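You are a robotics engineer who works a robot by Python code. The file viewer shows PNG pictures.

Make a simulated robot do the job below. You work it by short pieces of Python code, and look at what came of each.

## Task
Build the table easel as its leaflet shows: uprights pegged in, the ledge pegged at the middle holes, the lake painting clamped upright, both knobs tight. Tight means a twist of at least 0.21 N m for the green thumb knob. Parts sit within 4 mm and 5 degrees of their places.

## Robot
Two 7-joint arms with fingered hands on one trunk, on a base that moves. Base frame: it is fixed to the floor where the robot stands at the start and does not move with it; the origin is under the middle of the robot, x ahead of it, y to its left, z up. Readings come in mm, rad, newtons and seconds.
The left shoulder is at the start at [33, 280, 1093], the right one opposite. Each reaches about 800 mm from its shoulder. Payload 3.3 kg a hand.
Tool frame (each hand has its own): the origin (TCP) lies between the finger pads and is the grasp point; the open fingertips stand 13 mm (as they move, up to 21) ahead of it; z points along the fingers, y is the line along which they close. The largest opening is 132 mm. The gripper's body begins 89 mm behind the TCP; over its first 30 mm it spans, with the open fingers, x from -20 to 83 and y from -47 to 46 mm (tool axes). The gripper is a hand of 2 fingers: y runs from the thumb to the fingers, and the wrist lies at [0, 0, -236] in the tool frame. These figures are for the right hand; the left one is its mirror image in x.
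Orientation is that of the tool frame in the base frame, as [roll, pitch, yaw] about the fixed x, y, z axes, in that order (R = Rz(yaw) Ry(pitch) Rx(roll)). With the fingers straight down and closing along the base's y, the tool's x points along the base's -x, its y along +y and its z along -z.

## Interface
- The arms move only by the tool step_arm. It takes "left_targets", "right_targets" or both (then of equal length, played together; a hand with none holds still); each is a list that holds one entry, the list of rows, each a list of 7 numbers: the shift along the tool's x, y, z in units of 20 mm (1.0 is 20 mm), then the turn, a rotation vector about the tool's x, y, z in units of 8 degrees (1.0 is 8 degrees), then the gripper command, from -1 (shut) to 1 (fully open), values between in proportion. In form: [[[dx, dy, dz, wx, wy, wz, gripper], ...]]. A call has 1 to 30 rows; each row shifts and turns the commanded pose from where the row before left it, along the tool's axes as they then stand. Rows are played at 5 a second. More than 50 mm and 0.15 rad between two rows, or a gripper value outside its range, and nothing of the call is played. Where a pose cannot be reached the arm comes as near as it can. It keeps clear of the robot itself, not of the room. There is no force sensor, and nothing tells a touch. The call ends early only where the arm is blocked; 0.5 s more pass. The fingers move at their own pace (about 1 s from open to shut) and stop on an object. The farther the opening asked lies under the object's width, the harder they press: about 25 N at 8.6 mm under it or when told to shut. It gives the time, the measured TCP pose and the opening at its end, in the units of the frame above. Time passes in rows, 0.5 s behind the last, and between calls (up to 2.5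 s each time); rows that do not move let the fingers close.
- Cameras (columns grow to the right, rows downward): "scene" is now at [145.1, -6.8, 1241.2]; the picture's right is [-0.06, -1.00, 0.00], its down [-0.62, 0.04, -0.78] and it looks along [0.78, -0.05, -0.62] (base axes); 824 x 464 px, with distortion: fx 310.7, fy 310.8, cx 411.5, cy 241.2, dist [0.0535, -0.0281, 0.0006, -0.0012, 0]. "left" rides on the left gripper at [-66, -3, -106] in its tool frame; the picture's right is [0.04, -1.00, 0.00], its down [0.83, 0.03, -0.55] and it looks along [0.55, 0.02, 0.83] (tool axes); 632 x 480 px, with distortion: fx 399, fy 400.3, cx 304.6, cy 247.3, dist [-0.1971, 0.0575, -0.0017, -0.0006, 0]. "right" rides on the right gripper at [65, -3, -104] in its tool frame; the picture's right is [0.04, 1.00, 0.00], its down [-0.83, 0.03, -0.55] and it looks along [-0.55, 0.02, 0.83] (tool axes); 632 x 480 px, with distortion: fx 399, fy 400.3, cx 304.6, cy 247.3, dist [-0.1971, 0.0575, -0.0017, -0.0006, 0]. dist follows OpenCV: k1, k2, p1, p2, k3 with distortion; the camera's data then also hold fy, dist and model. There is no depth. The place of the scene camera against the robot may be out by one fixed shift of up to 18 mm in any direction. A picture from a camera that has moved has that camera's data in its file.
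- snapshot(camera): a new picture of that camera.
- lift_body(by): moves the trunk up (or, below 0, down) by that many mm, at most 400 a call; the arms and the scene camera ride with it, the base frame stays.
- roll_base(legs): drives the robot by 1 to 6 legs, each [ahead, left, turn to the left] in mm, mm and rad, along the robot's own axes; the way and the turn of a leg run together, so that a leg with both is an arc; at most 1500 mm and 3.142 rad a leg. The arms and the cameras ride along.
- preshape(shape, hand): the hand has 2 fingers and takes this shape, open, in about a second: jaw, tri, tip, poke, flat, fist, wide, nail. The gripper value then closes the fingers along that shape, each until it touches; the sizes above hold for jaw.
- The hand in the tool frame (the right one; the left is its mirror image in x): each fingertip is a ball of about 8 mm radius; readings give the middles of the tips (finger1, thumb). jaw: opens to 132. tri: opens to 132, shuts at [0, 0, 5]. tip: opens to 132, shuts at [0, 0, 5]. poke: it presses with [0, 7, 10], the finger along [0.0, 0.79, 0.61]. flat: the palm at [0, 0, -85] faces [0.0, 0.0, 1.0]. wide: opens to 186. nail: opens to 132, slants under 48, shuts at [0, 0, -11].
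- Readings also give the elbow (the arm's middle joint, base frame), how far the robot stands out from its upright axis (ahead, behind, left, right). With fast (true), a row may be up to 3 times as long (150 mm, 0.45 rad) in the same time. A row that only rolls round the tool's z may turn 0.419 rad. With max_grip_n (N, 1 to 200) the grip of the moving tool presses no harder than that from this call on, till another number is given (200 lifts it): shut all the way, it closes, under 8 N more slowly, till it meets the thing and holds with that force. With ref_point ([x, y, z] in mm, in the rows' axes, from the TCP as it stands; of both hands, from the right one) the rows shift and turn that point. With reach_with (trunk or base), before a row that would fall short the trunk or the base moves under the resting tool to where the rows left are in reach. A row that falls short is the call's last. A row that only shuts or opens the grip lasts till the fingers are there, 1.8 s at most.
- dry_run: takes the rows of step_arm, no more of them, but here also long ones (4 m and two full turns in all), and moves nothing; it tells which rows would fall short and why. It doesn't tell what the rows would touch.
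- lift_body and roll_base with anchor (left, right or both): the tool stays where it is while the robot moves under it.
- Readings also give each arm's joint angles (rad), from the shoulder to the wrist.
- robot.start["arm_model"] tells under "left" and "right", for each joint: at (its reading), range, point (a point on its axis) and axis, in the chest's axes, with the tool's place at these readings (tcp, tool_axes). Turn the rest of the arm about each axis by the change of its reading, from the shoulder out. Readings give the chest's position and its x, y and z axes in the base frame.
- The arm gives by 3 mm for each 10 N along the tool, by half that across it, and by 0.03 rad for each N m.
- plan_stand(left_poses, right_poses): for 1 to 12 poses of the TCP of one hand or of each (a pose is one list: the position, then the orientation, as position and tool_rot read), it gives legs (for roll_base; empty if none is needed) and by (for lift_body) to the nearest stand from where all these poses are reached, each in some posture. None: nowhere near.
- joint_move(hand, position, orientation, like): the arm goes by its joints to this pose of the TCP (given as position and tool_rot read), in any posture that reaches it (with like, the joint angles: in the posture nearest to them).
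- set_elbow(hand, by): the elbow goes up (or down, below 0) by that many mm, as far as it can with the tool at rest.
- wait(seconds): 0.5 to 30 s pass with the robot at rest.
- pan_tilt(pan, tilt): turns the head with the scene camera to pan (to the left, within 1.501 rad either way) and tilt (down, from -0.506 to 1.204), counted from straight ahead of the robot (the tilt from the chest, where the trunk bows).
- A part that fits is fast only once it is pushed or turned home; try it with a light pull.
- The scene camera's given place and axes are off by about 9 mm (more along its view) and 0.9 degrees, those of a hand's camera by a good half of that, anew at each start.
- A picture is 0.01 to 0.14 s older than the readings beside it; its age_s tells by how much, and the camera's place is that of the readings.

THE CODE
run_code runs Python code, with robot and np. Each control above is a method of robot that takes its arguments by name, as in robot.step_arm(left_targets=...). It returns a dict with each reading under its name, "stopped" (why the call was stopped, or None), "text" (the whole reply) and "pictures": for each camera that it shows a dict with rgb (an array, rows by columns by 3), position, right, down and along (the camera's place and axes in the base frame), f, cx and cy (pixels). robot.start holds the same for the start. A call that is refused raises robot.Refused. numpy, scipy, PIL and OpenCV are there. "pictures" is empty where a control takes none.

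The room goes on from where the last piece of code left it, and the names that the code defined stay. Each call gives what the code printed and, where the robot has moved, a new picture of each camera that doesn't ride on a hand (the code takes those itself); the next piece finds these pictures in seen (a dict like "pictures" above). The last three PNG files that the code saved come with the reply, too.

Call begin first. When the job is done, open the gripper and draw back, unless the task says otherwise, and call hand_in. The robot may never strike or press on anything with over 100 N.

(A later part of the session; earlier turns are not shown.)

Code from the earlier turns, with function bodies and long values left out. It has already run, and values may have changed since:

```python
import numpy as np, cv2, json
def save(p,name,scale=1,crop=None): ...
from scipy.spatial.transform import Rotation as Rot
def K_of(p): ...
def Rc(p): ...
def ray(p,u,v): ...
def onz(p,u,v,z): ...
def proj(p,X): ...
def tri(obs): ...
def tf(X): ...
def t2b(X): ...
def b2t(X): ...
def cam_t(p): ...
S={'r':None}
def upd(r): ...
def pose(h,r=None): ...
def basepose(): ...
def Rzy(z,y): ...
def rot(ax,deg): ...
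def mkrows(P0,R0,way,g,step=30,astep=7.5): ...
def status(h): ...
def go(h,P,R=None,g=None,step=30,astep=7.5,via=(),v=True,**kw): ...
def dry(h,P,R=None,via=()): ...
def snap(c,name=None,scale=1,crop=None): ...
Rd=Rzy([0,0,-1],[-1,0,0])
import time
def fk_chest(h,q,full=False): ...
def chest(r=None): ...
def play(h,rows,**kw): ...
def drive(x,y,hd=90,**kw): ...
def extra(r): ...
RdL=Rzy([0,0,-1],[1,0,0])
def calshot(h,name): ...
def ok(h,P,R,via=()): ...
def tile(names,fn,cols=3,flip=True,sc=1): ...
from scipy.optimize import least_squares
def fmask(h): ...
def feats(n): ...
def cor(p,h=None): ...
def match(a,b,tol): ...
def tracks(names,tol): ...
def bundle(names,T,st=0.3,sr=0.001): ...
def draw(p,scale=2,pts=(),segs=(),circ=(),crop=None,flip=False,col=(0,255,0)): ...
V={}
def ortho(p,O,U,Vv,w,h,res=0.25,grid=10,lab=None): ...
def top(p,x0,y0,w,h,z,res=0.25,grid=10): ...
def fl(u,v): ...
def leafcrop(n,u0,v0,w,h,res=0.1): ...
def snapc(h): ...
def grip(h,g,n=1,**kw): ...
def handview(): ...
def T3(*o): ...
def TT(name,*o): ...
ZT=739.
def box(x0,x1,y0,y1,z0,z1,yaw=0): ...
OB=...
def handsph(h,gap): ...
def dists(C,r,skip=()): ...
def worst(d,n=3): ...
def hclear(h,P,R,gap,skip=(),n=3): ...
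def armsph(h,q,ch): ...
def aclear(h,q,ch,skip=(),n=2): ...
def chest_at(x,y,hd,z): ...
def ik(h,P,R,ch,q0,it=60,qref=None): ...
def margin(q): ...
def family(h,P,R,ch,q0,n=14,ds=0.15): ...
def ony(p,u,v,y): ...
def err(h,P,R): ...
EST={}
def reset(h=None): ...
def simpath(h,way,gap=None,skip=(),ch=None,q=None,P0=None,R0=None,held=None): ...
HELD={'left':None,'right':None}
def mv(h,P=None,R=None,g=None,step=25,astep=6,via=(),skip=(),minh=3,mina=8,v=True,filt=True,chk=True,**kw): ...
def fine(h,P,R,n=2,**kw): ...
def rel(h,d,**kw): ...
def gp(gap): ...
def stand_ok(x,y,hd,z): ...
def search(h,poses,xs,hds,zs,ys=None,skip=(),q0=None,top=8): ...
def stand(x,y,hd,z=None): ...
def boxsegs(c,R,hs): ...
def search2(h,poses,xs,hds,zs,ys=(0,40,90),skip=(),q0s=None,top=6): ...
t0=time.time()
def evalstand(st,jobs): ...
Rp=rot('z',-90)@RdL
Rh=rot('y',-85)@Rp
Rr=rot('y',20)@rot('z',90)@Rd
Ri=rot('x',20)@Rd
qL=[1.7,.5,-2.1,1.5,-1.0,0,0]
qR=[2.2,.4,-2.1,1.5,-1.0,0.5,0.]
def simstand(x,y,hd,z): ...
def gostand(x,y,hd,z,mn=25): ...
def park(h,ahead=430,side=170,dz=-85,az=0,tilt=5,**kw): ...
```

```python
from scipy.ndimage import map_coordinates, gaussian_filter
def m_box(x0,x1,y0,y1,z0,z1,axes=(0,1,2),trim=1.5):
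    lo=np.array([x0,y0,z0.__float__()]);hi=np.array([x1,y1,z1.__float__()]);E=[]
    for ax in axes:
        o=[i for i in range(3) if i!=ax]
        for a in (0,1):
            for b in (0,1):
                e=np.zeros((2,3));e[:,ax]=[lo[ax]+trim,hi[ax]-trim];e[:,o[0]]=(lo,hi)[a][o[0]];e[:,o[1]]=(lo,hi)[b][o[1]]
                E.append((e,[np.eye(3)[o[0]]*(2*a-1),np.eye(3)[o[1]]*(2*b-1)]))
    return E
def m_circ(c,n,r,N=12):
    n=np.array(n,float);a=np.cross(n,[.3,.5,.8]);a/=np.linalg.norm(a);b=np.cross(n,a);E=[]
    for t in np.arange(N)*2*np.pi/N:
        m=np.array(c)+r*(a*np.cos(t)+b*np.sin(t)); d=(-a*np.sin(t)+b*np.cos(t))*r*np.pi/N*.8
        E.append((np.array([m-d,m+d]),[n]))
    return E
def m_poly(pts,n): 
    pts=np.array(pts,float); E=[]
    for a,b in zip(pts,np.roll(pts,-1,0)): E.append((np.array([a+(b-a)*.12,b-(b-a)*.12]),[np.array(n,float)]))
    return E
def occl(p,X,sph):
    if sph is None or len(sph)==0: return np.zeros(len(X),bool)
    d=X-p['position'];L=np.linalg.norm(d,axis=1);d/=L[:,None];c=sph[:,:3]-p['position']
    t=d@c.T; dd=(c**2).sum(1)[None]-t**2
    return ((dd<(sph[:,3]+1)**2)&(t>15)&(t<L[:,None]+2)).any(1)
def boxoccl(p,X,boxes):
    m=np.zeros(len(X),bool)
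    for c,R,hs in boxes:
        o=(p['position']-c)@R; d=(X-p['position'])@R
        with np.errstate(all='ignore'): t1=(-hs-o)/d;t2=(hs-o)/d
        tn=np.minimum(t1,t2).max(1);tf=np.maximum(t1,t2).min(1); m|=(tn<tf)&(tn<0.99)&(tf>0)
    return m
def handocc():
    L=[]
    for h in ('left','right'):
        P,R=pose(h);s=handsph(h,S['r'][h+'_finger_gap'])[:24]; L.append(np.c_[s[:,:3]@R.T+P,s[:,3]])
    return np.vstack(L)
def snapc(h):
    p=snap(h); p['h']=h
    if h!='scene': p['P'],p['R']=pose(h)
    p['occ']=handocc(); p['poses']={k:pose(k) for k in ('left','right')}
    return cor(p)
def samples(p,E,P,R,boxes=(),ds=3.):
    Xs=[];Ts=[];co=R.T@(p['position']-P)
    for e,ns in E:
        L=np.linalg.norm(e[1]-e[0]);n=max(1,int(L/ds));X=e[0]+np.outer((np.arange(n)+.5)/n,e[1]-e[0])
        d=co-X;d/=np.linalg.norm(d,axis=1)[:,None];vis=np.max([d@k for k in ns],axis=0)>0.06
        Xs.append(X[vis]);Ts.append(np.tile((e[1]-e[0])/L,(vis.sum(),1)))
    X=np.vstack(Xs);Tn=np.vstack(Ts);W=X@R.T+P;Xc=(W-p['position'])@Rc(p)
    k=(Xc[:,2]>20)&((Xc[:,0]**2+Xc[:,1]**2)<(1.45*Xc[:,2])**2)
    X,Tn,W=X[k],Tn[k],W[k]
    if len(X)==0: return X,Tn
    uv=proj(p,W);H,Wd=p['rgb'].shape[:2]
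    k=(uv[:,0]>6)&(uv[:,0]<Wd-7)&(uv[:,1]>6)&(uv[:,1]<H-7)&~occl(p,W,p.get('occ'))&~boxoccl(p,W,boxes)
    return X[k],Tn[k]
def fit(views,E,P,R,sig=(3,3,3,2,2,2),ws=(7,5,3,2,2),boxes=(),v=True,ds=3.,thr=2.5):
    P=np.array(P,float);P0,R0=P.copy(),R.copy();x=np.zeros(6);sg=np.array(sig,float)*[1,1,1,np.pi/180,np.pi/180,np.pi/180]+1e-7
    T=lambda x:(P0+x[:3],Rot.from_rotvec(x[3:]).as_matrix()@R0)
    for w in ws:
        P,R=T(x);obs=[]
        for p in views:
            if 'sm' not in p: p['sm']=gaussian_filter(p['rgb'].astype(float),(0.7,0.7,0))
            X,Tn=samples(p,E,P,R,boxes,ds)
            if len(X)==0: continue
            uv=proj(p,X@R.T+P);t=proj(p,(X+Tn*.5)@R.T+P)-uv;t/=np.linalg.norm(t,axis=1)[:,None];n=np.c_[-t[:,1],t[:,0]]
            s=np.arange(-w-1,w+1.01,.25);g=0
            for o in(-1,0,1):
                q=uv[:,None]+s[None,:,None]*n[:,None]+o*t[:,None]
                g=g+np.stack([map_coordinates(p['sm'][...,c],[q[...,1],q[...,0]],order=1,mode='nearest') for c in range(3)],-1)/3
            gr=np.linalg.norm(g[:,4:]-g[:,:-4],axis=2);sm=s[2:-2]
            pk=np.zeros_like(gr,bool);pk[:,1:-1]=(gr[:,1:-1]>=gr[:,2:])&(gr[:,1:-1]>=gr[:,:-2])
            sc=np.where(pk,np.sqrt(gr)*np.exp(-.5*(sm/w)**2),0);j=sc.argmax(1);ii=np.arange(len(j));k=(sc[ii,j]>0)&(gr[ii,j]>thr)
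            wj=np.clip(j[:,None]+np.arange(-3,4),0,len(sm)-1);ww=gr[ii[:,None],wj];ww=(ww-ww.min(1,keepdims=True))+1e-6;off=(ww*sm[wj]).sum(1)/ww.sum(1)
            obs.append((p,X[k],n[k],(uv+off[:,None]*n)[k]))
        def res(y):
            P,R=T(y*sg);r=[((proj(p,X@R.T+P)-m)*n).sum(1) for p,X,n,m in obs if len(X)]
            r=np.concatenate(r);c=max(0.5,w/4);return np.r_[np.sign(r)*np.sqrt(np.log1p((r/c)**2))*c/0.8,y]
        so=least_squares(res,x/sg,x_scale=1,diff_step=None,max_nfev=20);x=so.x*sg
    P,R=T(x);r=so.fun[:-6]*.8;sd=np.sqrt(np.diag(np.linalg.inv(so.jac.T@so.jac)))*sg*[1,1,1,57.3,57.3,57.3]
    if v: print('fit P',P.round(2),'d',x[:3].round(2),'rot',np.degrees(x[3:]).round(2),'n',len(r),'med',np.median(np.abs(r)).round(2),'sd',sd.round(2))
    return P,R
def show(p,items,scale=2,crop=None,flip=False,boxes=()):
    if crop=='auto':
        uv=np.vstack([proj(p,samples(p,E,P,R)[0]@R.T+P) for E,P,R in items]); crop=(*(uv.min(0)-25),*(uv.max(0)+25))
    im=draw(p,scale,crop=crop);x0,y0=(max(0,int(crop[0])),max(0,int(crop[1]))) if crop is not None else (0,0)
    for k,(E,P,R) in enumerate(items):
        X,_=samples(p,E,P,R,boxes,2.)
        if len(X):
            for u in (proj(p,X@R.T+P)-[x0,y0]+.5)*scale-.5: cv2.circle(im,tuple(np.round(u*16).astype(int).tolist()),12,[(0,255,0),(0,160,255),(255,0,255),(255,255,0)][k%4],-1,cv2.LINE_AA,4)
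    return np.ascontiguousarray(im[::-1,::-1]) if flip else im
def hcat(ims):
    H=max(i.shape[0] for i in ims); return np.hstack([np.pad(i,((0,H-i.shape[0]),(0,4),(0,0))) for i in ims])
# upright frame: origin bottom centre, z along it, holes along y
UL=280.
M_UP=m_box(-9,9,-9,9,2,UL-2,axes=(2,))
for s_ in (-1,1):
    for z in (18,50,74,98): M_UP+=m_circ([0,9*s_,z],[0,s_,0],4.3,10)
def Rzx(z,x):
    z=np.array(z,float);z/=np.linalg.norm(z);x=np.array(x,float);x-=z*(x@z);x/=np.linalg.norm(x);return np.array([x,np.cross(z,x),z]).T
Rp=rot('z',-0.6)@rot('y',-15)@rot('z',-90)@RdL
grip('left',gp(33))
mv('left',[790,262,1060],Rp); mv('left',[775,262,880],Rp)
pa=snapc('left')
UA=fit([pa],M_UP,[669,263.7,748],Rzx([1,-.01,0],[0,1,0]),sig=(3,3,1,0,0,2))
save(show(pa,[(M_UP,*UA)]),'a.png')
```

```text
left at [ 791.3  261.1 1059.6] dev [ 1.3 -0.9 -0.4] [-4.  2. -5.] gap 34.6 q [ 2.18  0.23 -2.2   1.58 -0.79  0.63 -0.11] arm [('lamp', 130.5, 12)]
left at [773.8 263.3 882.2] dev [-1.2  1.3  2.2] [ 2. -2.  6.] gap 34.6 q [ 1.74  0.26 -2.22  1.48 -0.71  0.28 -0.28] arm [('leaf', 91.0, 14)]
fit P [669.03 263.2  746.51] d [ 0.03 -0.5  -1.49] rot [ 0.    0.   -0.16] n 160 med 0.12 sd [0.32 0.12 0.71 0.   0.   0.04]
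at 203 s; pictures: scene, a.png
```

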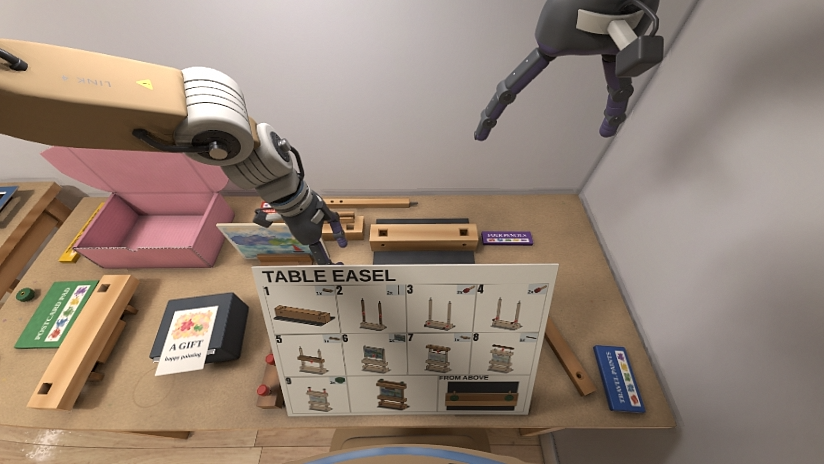

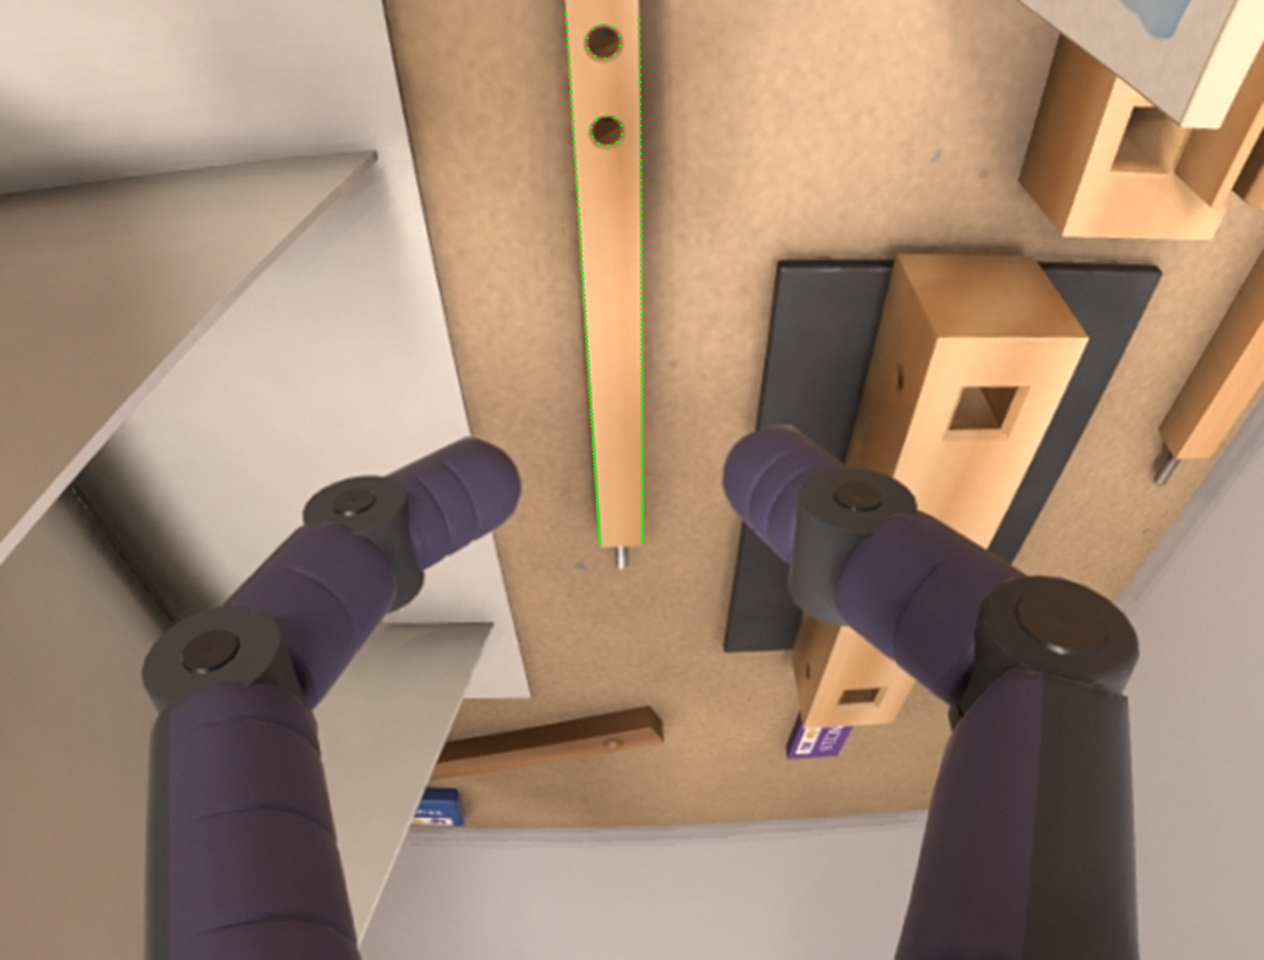

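```python
C=UA[0]+150*UA[1][:,2]; C[2]=748.5
Rp=rot('z',-0.73)@rot('y',-15)@rot('z',-90)@RdL; PA=C-5*Rp[:,2]
fine('left',PA+[0,0,25],Rp,n=1)
fine('left',PA,Rp,n=1,step=6,minh=0)
print(grip('left',-1,n=2,max_grip_n=200),S['r']['left_fingertips'])
pb=snapc('left'); U0=fit([pb],M_UP,*UA,sig=(1,3,1,2,1,2))
rel('left',[0,0,25],step=6,minh=0)
pc=snapc('left'); U1=fit([pc],M_UP,U0[0]+[0,0,25],U0[1],sig=(1,3,5,2,3,2))
robot.wait(seconds=3); pd=snapc('left'); U2=fit([pd],M_UP,*U1,sig=(1,3,5,2,3,2))
save(hcat([show(pb,[(M_UP,*U0)],1),show(pc,[(M_UP,*U1)],1),show(pd,[(M_UP,*U2)],1)]),'a.png')
```

```text
left at [818.3 263.2 776.8] dev [ 0.5  1.9 -1.5] [ 2.  1. -4.] gap 34.6 q [ 1.41  0.05 -2.21  1.07 -0.67  0.24 -0.41] arm [('leaf', 39.0, 13)]
left at [817.7 262.1 755. ] dev [-0.1  0.9  1.7] [ 2. -0. -4.] gap 35.6 q [ 1.35  0.01 -2.24  0.96 -0.64  0.27 -0.45] arm [('leaf', 33.9, 13)]
26.6 [[-0.1, 21.9, 5.2], [0.0, -20.2, 5.6]]
fit P [668.88 264.17 747.74] d [-0.15  0.97  1.23] rot [-0.52  0.02 -0.07] n 147 med 0.09 sd [0.16 0.28 0.52 1.93 0.21 0.03]
left at [818.4 262.5 777.7] dev [ 0.7  0.9 -1.1] [ 1.  1. -1.] gap 8.0 q [ 1.41  0.05 -2.2   1.07 -0.68  0.24 -0.42] arm [('leaf', 40.3, 13)]
fit P [668.59 264.81 761.61] d [ -0.29   0.64 -11.13] rot [-0.15 -5.44 -0.54] n 77 med 0.15 sd [0.95 0.3  1.03 1.99 0.46 0.11]
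fit P [668.51 264.31 757.2 ] d [-0.08 -0.5  -4.41] rot [ 0.03 -2.38  0.25] n 75 med 0.11 sd [0.34 0.3  0.87 1.97 0.41 0.23]
at 212 s; pictures: scene, a.png
```

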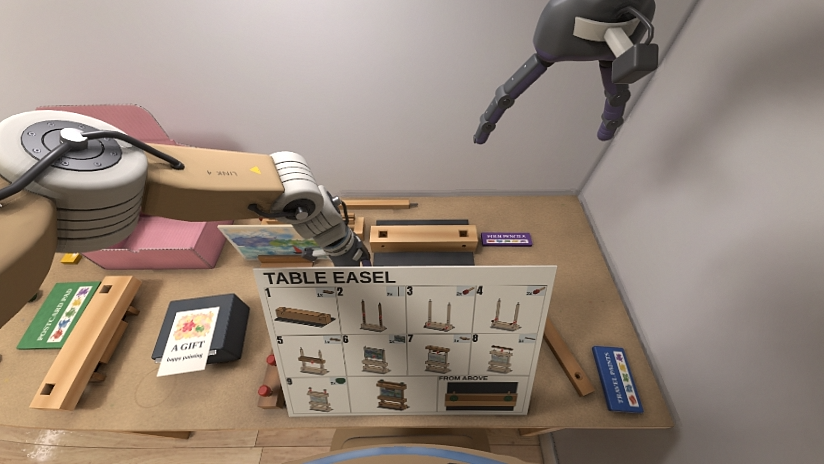

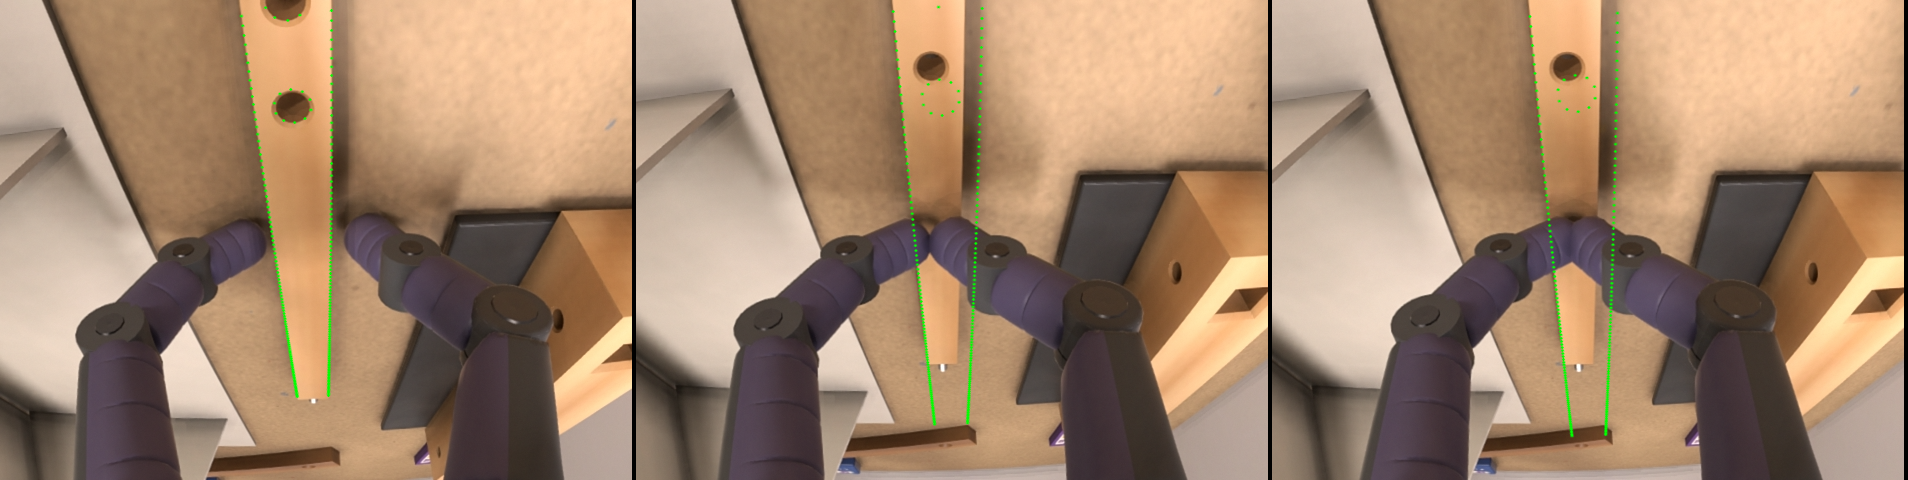

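```python
grip('left',gp(32))
C=U0[0]+150*U0[1][:,2]; C[1]-=0.5; C[2]=751.6; PA=C-5*Rp[:,2]
fine('left',PA+[0,0,10],Rp,n=2)
mv('left',PA,Rp,step=5,minh=0)
g=grip('left',-1,n=2); print(g,S['r']['left_fingertips'],pose('left')[0])
pb=snapc('left'); U0=fit([pb],M_UP,*U0,sig=(1,3,1,2,1,2))
ims=[show(pb,[(M_UP,*U0)],1)]
if g<18:
    rel('left',[0,0,25],step=6,minh=0)
    pc=snapc('left'); U1=fit([pc],M_UP,U0[0]+[0,0,25],U0[1],sig=(1,3,5,2,3,2))
    robot.wait(seconds=3); pd=snapc('left'); U2=fit([pd],M_UP,*U1,sig=(1,3,5,2,3,2))
    ims+=[show(pc,[(M_UP,*U1)],1),show(pd,[(M_UP,*U2)],1)]
save(hcat(ims),'a.png')
```

```text
left at [817.  263.1 766.7] dev [-0.6  1.6  0.3] [-1. -8.  7.] gap 33.4 q [ 1.38  0.04 -2.21  1.03 -0.66  0.24 -0.43] arm [('leaf', 35.9, 13)]
left at [815.8 261.7 756.5] dev [-1.8  0.1  0.1] [-1.  4. -2.] gap 33.4 q [ 1.35  0.02 -2.23  0.98 -0.65  0.26 -0.45] arm [('leaf', 33.2, 13)]
14.1 [[-0.1, 14.9, 5.3], [-0.2, -13.2, 4.6]] [815.45  261.895 756.4  ]
fit P [668.23 263.23 747.35] d [-0.65 -0.94 -0.39] rot [-0.06 -0.04 -0.27] n 147 med 0.08 sd [0.16 0.28 0.51 1.91 0.2  0.03]
left at [817.  261.2 779.7] dev [-0.2 -0.4 -1.7] [ 1.  3. -1.] gap 14.2 q [ 1.42  0.06 -2.19  1.09 -0.69  0.23 -0.42] arm [('leaf', 41.4, 14)]
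fit P [668.57 263.41 771.83] d [ 0.34  0.18 -0.52] rot [-0.2  -0.14 -0.01] n 148 med 0.08 sd [0.18 0.28 0.6  1.91 0.23 0.03]
fit P [668.82 263.35 771.82] d [ 0.25 -0.07 -0.01] rot [-0.14  0.02  0.01] n 148 med 0.09 sd [0.18 0.28 0.6  1.91 0.24 0.03]
at 222 s; pictures: scene, a.png
```

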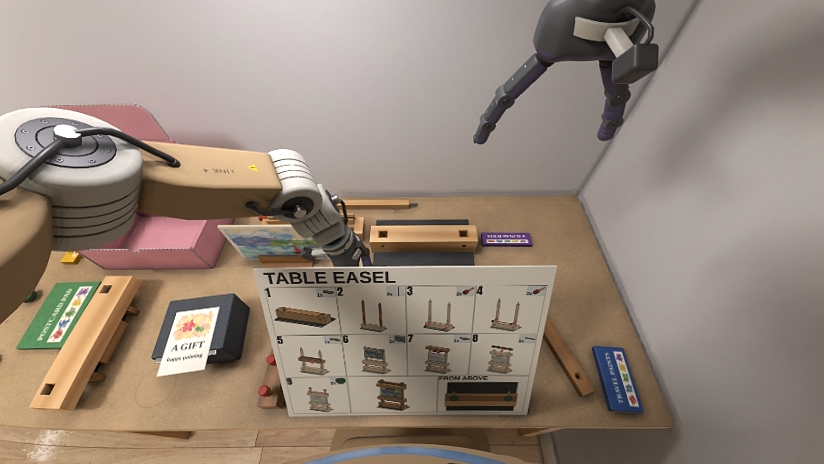

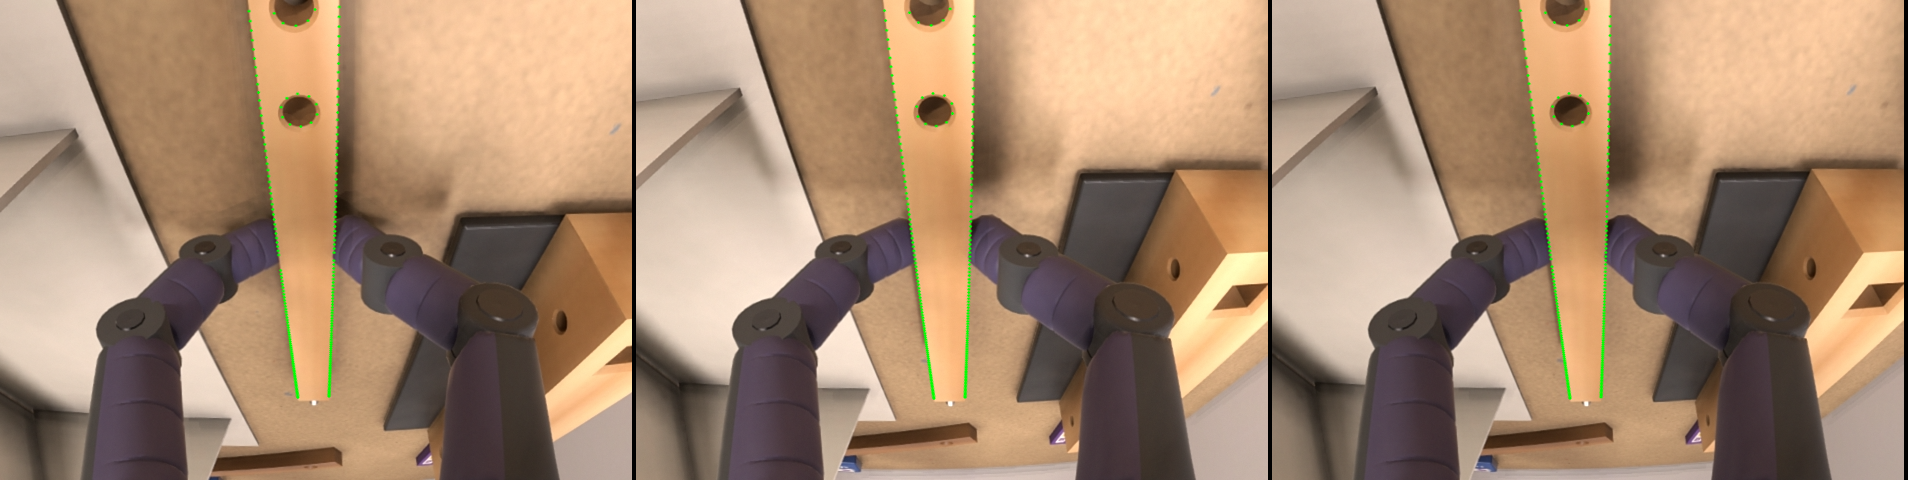

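```python
GR={}
def setgrasp(h,p,obj,pts):
    P,R=p['poses'][h]; GR[h]=(R.T@(obj[0]-P),R.T@obj[1]); pts=np.array(pts,float)
    HELD[h]=np.c_[pts[:,:3]@GR[h][1].T+GR[h][0],pts[:,3]]; print('grasp',GR[h][0].round(1),'ball centre in part',(GR[h][1].T@(np.array([0,0,5.])-GR[h][0])).round(1))
def objpose(h,p=None):
    P,R=p['poses'][h] if p is not None else EST[h][:2]; return P+R@GR[h][0],R@GR[h][1]
def toolfor(h,Po,Ro):
    R=Ro@GR[h][1].T; return np.array(Po,float)-R@GR[h][0],R
UP_S=[[0,0,z,11] for z in np.linspace(11,295,14)]
setgrasp('left',pd,U2,UP_S)
mv('right',[1100,230,1180],rot('z',60)@Rd)
mv('left',[820,262,1000],None,step=20)
Ro=rot('y',3)@rot('z',90); print(Ro, objpose('left')[1])
Ph,Rh=toolfor('left',[850,262,850],Ro)
print(simpath('left',[(Ph,Rh)],held=HELD['left']))
mv('left',Ph,Rh,step=15,astep=4)
p=snapc('left'); ps=snapc('scene'); U3=fit([p],M_UP,*objpose('left',p),sig=(3,3,3,3,3,3))
save(hcat([show(p,[(M_UP,*U3)],1),show(ps,[(M_UP,*U3)],1)]),'a.png')
```

```text
grasp [-145.3   -0.1  -30.2] ball centre in part [  0.6   2.7 149.5]
right at [1099.2  228.2 1180.7] dev [-0.8 -1.8  0.7] [-1.  0.  2.] gap 131.1 q [ 2.57  0.22 -2.31  1.59 -1.12  0.94  0.17] arm [('wallR', 100.5, 7)]
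left at [ 817.7  262.8 1001.1] dev [-2.3  0.8  1.1] [ 0.  2. -1.] gap 14.3 q [ 1.89  0.21 -1.94  1.48 -1.03  0.4  -0.24] arm [('lamp', 170.4, 10)]
[[ 0.    -0.999  0.052]
 [ 1.     0.     0.   ]
 [-0.     0.052  0.999]] [[ 0.019 -0.002  1.   ]
 [ 1.     0.016 -0.019]
 [-0.016  1.     0.003]]
{'hand': [('leaf', 35.3, 6), ('paint', 62.8, 29), ('gusL', 71.3, 7)], 'arm': [('leaf', 62.3, 12), ('paint', 62.8, 14)], 'err': np.float64(0.0), 'margin': np.float64(0.5), 'q': array([ 0.853,  0.501, -1.44 ,  1.077,  0.125,  1.107, -0.549])}
left at [852.9 261.7 997.3] dev [ 2.6 -0.8 -1.1] [ -2. -11.   1.] gap 14.3 q [ 0.84  0.5  -1.44  1.09  0.14  1.1  -0.55] arm [('leaf', 58.6, 12)]
fit P [855.03 260.17 850.69] d [ 0.81 -0.71  1.78] rot [-0.25 -0.11  0.19] n 150 med 0.15 sd [0.68 0.4  0.18 0.12 0.25 2.82]
at 233 s; pictures: scene, a.png
```

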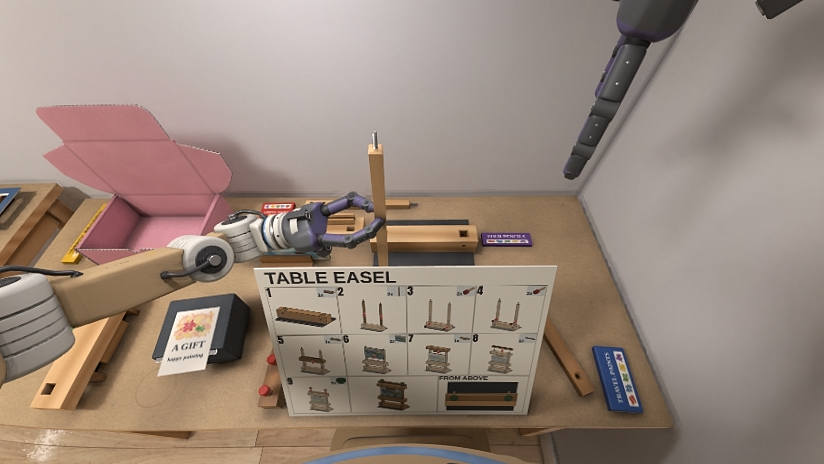

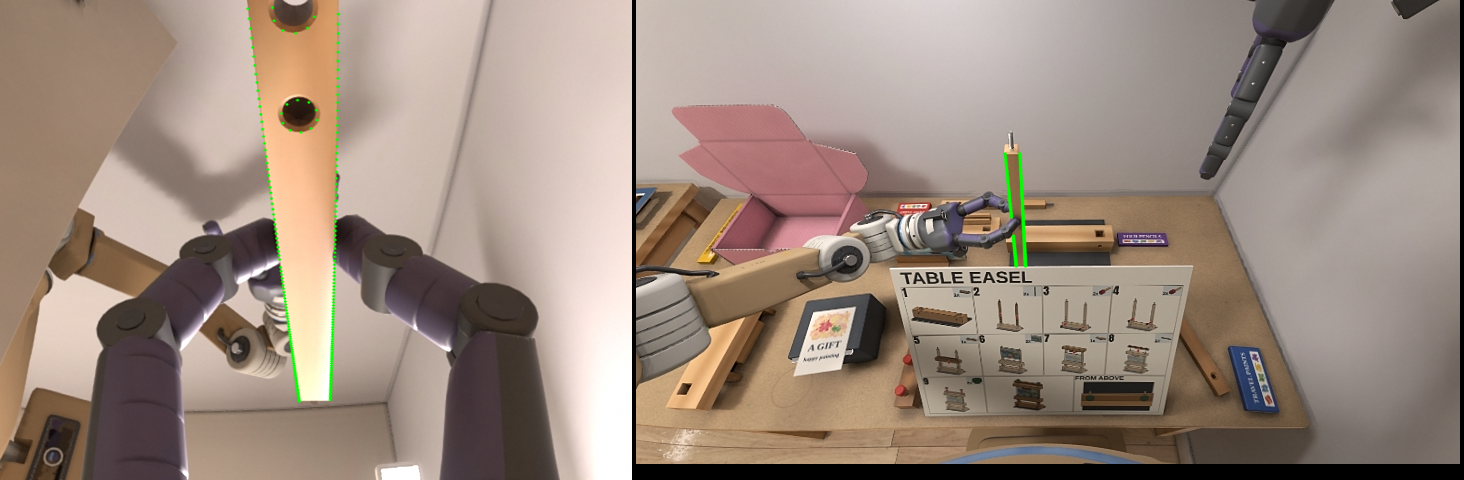

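```python
def takeR(U,zg=250,tilt=20):
    P,R=U; ax=R[:,0]*np.sign(R[1,0])          # closing axis, toward +y
    z=rot(ax,tilt)@(-R[:,2]); Rt=Rzy(z,-ax)
    return P+zg*R[:,2]-5*Rt[:,2],Rt
Pt,Rt=takeR(U3); print(Pt,Rt)
grip('right',gp(50))
fine('right',Pt-70*Rt[:,2]+[25,0,0],Rt,n=1)
pr=snapc('right'); pl=snapc('left')
U4=fit([pr],M_UP,*U3,sig=(3,3,3,1,1,2)); U5=fit([pr,pl],M_UP,*U4,sig=(3,3,3,1,1,2))
save(show(pr,[(M_UP,*U5)],2),'a.png')
```

```text
[ 866.839  261.835 1105.111] [[ 0.925  0.004 -0.379]
 [ 0.002 -1.    -0.007]
 [-0.379  0.006 -0.925]]
right at [ 918.4  262.1 1167.7] dev [-0.  -0.3 -2.2] [-1.  5.  4.] gap 50.9 q [ 2.3   0.12 -2.05  1.35 -0.82  0.87 -0.03] arm [('lamp', 81.9, 13)]
fit P [851.27 263.45 848.62] d [-3.76  3.27 -2.06] rot [0.21 0.1  0.61] n 213 med 0.18 sd [0.79 0.28 1.49 0.08 0.24 1.76]
fit P [852.06 261.99 850.4 ] d [ 0.79 -1.45  1.78] rot [0.26 0.52 7.84] n 373 med 0.28 sd [0.32 0.07 0.15 0.03 0.15 0.2 ]
at 239 s; pictures: scene, a.png
```

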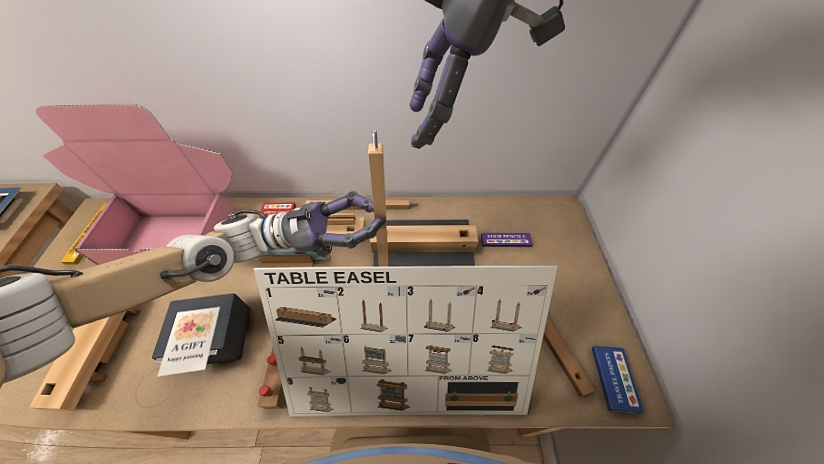

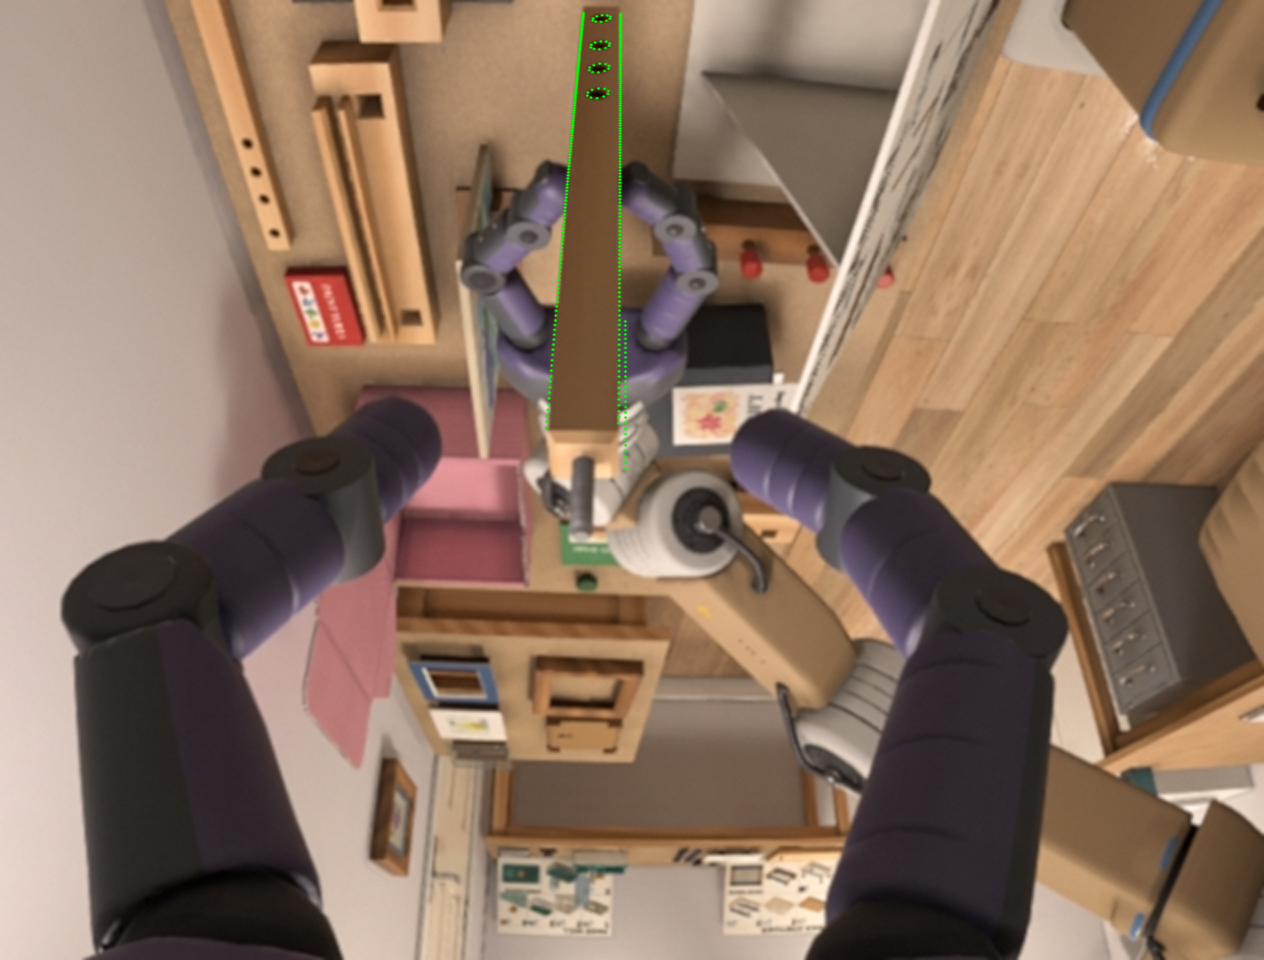

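```python
for s_ in (-1,1):
    for z in (2,278): M_UP.append((np.array([[-7,9*s_,z],[7,9*s_,z]],float),[np.array([0,s_,0.])]))
U4=fit([pr],M_UP,U4[0],U4[1],sig=(3,3,3,1,1,0))
Pt,Rt=takeR(U4)
mv('right',Pt-25*Rt[:,2]+[10,0,0],Rt,step=15)
fine('right',Pt,Rt,n=1,step=8)
pr=snapc('right'); U5=fit([pr],M_UP,*U4,sig=(3,3,3,1,1,0))
P,R=pr['poses']['right']; print('ball centre in part',U5[1].T@(P+5*R[:,2]-U5[0]))
save(show(pr,[(M_UP,*U5)],2),'a.png')
```

```text
fit P [850.33 263.48 846.86] d [-0.94  0.04 -1.76] rot [ 0.01  0.15 -0.  ] n 217 med 0.15 sd [0.36 0.11 0.91 0.03 0.17 0.  ]
right at [ 884.3  263.5 1124.4] dev [ 1.5 -1.   0.1] [ 2. -3.  1.] gap 50.9 q [ 2.19  0.04 -2.04  1.33 -0.78  0.75  0.01] arm [('lamp', 98.4, 12)]
right at [ 864.4  265.7 1100.8] dev [ 1.1  1.4 -0.4] [-0.  5.  4.] gap 50.9 q [ 2.13 -0.02 -2.04  1.3  -0.76  0.71  0.02] arm [('lamp', 111.1, 12)]
fit P [849.19 261.61 846.56] d [-1.14 -1.87 -0.31] rot [-0.03  0.02  0.  ] n 145 med 0.17 sd [0.37 0.13 0.38 0.04 0.16 0.  ]
ball centre in part [  3.046  -2.209 249.99 ]
at 243 s; pictures: scene, a.png
```

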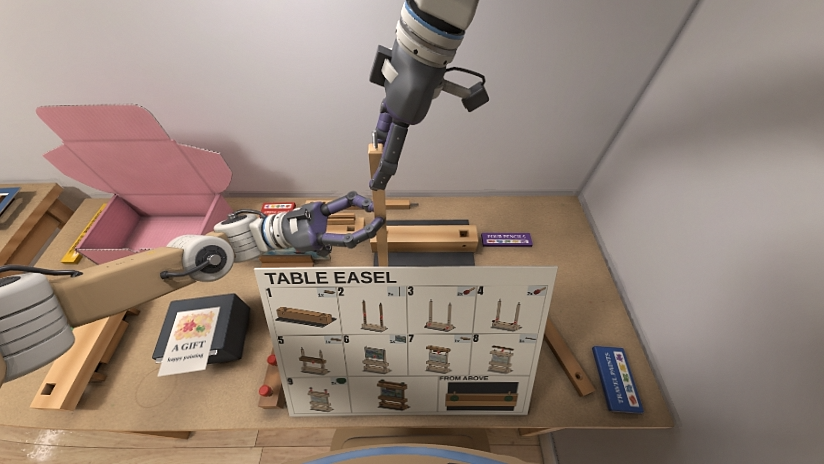

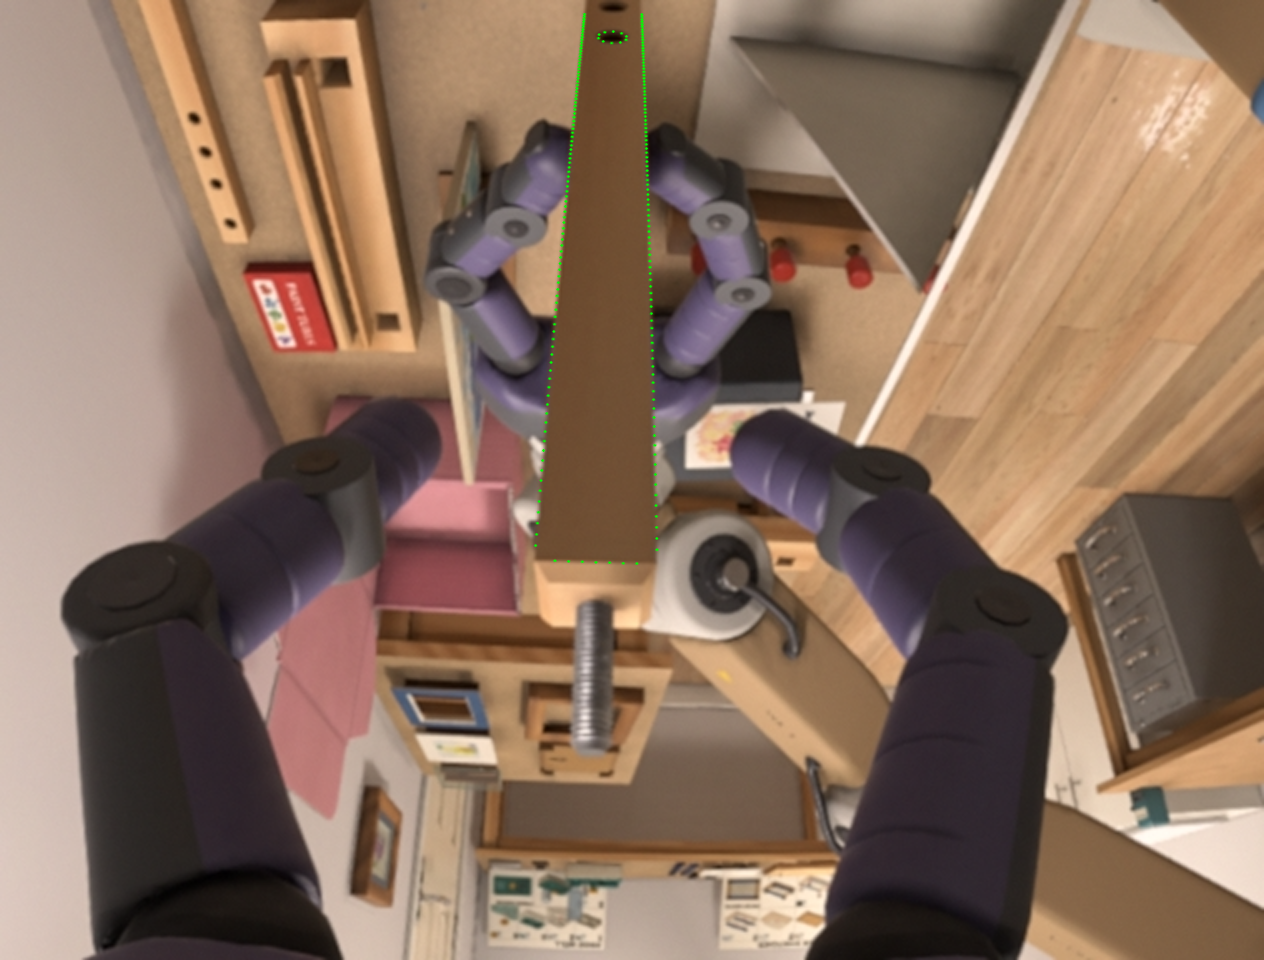

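```python
rel('right',-U5[1]@[2.8,-2.0,0],filt=False)
pr=snapc('right'); U5=fit([pr],M_UP,*U5,sig=(3,3,3,1,1,0))
P,R=pr['poses']['right']; print('ball centre in part',U5[1].T@(P+5*R[:,2]-U5[0]))
print(grip('right',-1,n=2,max_grip_n=200),S['r']['right_fingertips'],S['r']['left_finger_gap'])
pr=snapc('right'); U6=fit([pr],M_UP,*U5,sig=(3,3,3,1,1,0)); ps=snapc('scene')
P,R=pr['poses']['right']; print('ball centre in part',U6[1].T@(P+5*R[:,2]-U6[0]))
save(hcat([show(pr,[(M_UP,*U6)],1.5),draw(ps,4,crop=(320,90,450,270))]),'a.png')
```

```text
right at [ 862.4  262.1 1103.1] dev [0.7 0.1 1.9] [-0.  3.  2.] gap 50.9 q [ 2.13 -0.02 -2.03  1.3  -0.76  0.7   0.03] arm [('lamp', 111.4, 12)]
fit P [849.89 261.36 847.24] d [ 0.71 -0.25  0.68] rot [-0.2  -0.18 -0.  ] n 140 med 0.19 sd [0.38 0.14 0.38 0.04 0.16 0.  ]
ball centre in part [ -1.115  -0.156 251.47 ]
14.0 [[0.5, 15.8, 5.3], [-0.3, -13.1, 3.8]] 14.2
fit P [850.03 263.81 848.28] d [0.14 2.45 1.04] rot [0.9 0.2 0. ] n 140 med 0.18 sd [0.4  0.14 0.37 0.04 0.16 0.  ]
ball centre in part [  0.376   0.975 249.919]
at 245 s; pictures: scene, a.png
```

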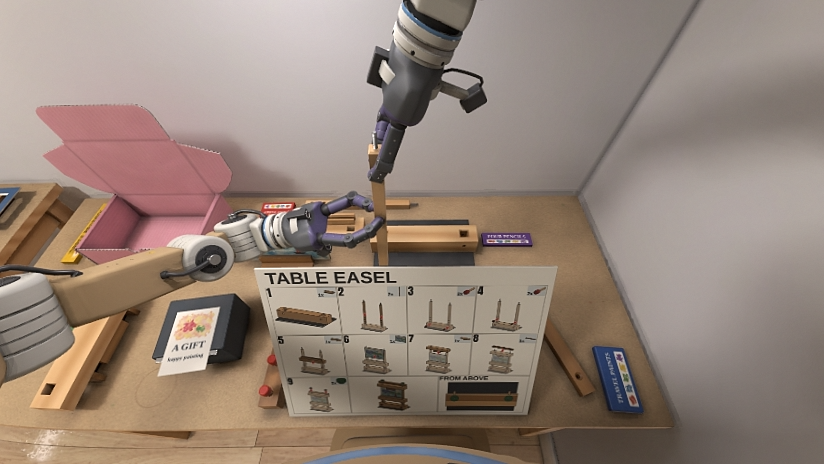

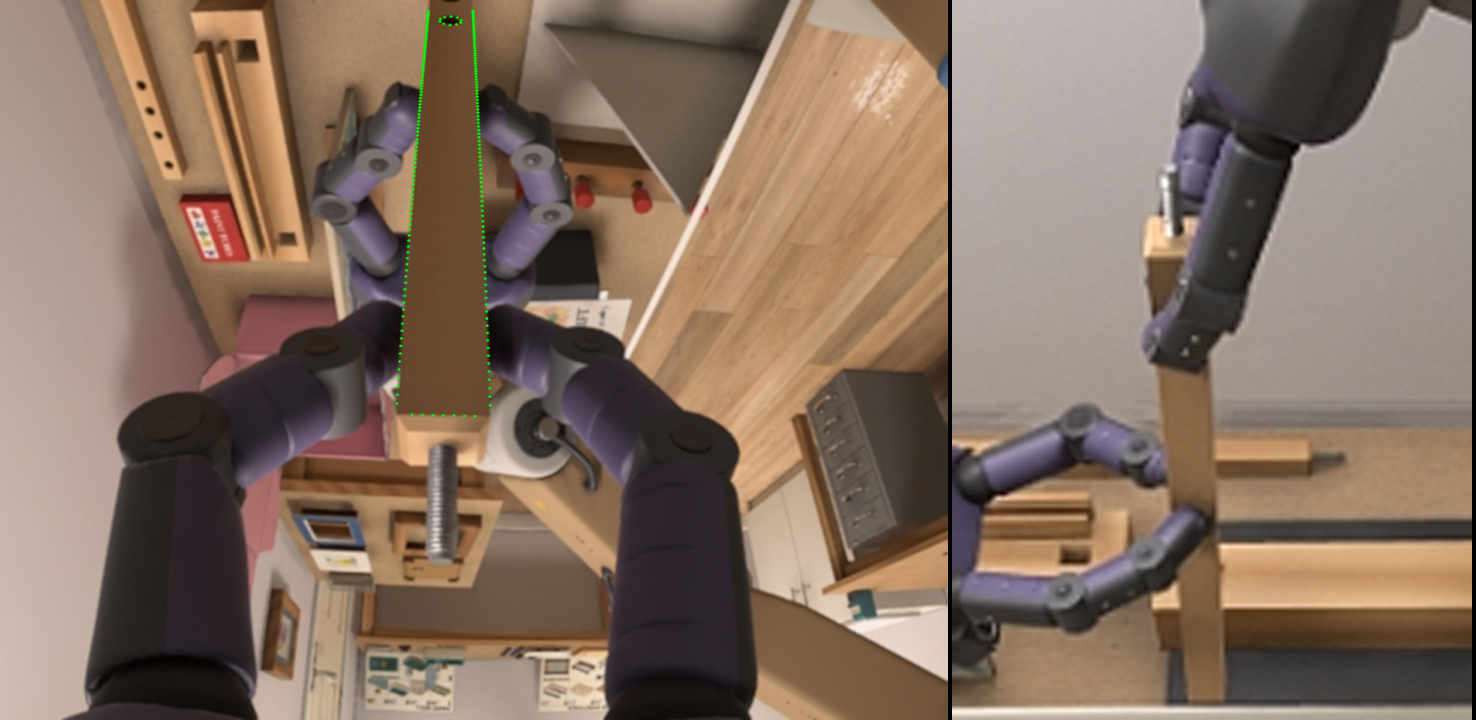

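```python
q=dict(pr); q['sm']=gaussian_filter(255*(pr['rgb']/255.)**2.2*2,(0.7,0.7,0)); Ug=fit([q],M_UP,*U6,sig=(3,3,3,1,1,0),thr=1)
grip('right',gp(32)); rel('right',[3.7,0,0],filt=False)
print(grip('right',-1,n=2),S['r']['right_fingertips'],S['r']['left_finger_gap'])
pr=snapc('right'); U6=fit([pr],M_UP,*U6,sig=(3,3,3,1,1,0)); ps=snapc('scene')
P,R=pr['poses']['right']; print('ball centre in part',U6[1].T@(P+5*R[:,2]-U6[0]))
save(hcat([show(pr,[(M_UP,*U6)],1.5),draw(ps,4,crop=(320,90,450,270))]),'a.png')
```

```text
fit P [850.28 263.99 847.95] d [ 0.25  0.18 -0.34] rot [ 0.04 -0.17  0.  ] n 140 med 0.12 sd [0.36 0.13 0.36 0.04 0.15 0.  ]
right at [ 864.4  260.6 1102. ] dev [-1.  -1.3  0.8] [1. 5. 2.] gap 34.0 q [ 2.13 -0.   -2.03  1.32 -0.76  0.7   0.03] arm [('lamp', 111.4, 12)]
15.4 [[-0.5, 12.9, 3.4], [-0.9, -15.8, 3.9]] 14.2
fit P [849.92 263.79 848.77] d [-0.11 -0.03  0.48] rot [-0.28  0.06  0.  ] n 148 med 0.17 sd [0.3  0.13 0.36 0.04 0.14 0.  ]
ball centre in part [ -2.565  -0.435 249.117]
at 248 s; pictures: scene, a.png
```

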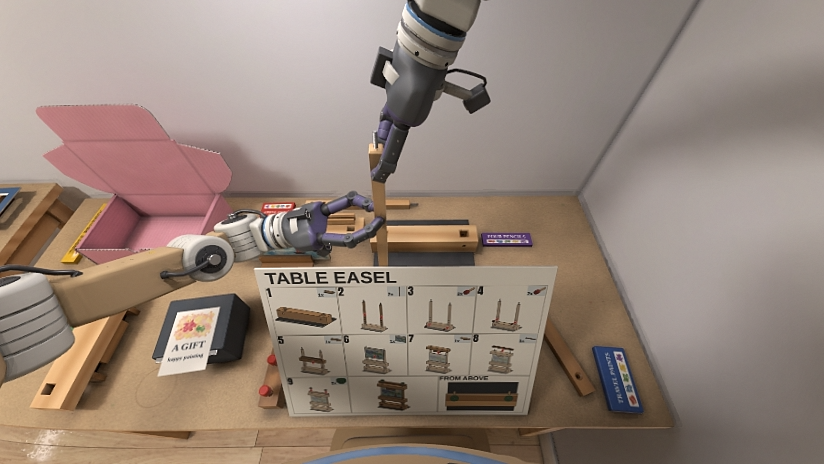

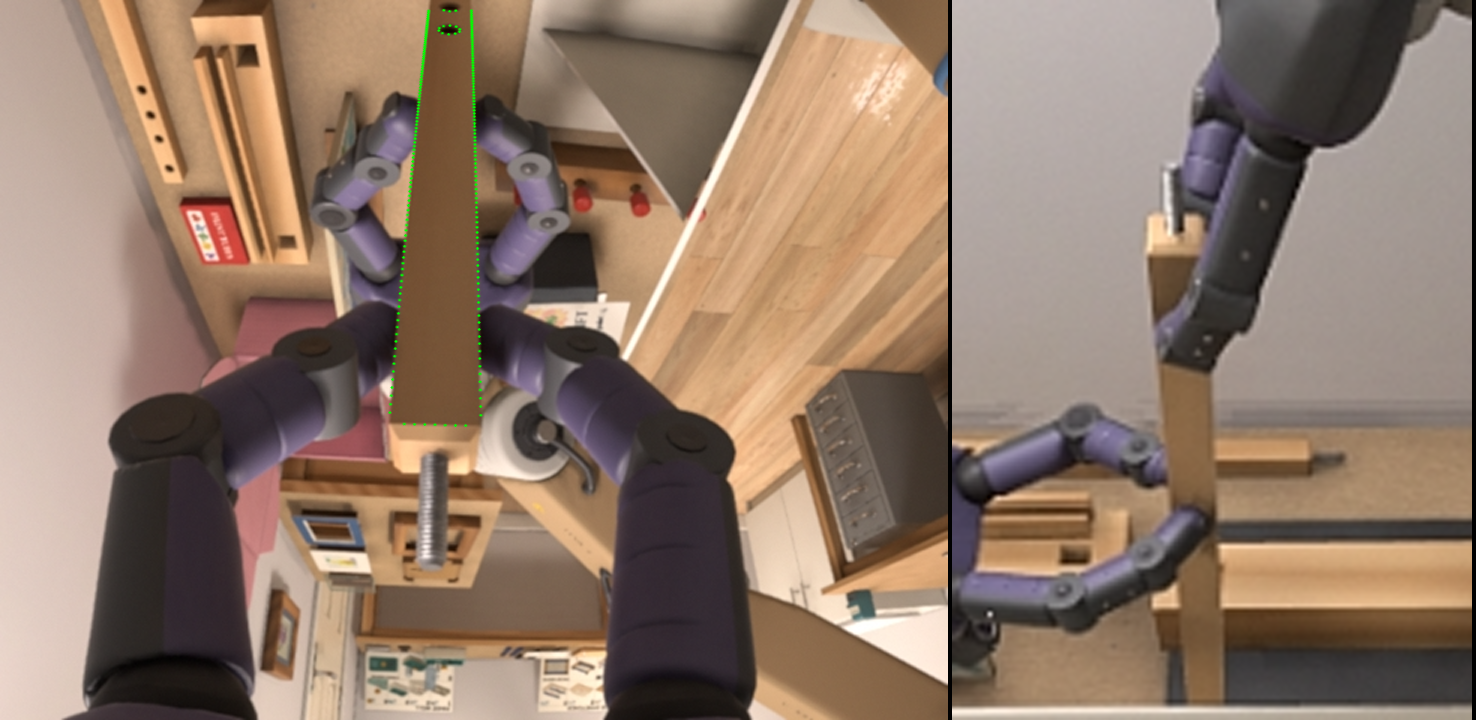

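```python
print(grip('left',gp(50)),S['r']['right_finger_gap']); HELD['left']=None
rel('left',[-70,0,0],step=12)
pr=snapc('right'); ps=snapc('scene'); pl=snapc('left')
def m_up(w=18.,L=280.):
    E=m_box(-w/2,w/2,-w/2,w/2,2,L-2,axes=(2,))
    for s_ in (-1,1):
        for z in (18,50,74,98): E+=m_circ([0,w/2*s_,z],[0,s_,0],3.9,10)
        for z in (2,L-2): E.append((np.array([[-7,w/2*s_,z],[7,w/2*s_,z]],float),[np.array([0,s_,0.])]))
    return E
for w in (17,17.5,18,18.5):
    print(w); fit([V[n] for n in ('cl5','cl4','cl7','cr4','cl10','cl0')],m_up(w),[419,260.8,747],Rzx([1,-.009,0],[0,1,0]),sig=(3,3,3,0,0.2,1))
U7=fit([pr],M_UP,*U6,sig=(3,3,3,1,1,0)); U8=fit([pl],M_UP,*U7,sig=(3,3,3,1,1,0)); U9=fit([ps],M_UP,*U7,sig=(3,1,1,1,1,0))
save(hcat([show(pr,[(M_UP,*U7)],1),show(pl,[(M_UP,*U8)],1)]),'a.png')
```

```text
52.2 15.5
left at [781.2 261.3 997.6] dev [-1.6 -0.4  0.3] [-1.  2.  1.] gap 52.2 q [ 0.83  0.63 -1.4   1.07  0.13  1.24 -0.52] arm [('paint', 67.1, 14)]
17
fit P [418.77 260.06 747.66] d [-0.23 -0.74  0.66] rot [-0.   -0.01  0.06] n 1801 med 0.35 sd [0.08 0.08 0.23 0.   0.09 0.03]
17.5
fit P [418.77 260.32 747.45] d [-0.23 -0.48  0.45] rot [-0.    0.06  0.04] n 1795 med 0.21 sd [0.08 0.08 0.22 0.   0.09 0.03]
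18
fit P [418.76 260.49 747.19] d [-0.24 -0.31  0.19] rot [0.   0.09 0.02] n 1784 med 0.11 sd [0.08 0.07 0.22 0.   0.09 0.03]
18.5
fit P [418.75 260.68 746.66] d [-0.25 -0.12 -0.34] rot [0.   0.05 0.  ] n 1785 med 0.25 sd [0.08 0.08 0.22 0.   0.09 0.03]
fit P [851.   265.25 848.9 ] d [1.08 1.47 0.13] rot [ 0.33 -0.25 -0.  ] n 145 med 0.17 sd [0.45 0.13 0.37 0.04 0.17 0.  ]
fit P [855.49 262.98 851.  ] d [ 4.49 -2.28  2.09] rot [-0.06 -0.04 -0.  ] n 139 med 0.18 sd [1.21 0.13 0.31 0.04 0.24 0.  ]
fit P [852.91 264.83 848.88] d [ 1.91 -0.43 -0.02] rot [0.68 0.15 0.  ] n 157 med 0.15 sd [0.28 0.98 1.   0.82 0.13 0.  ]
at 251 s; pictures: scene, a.png
```

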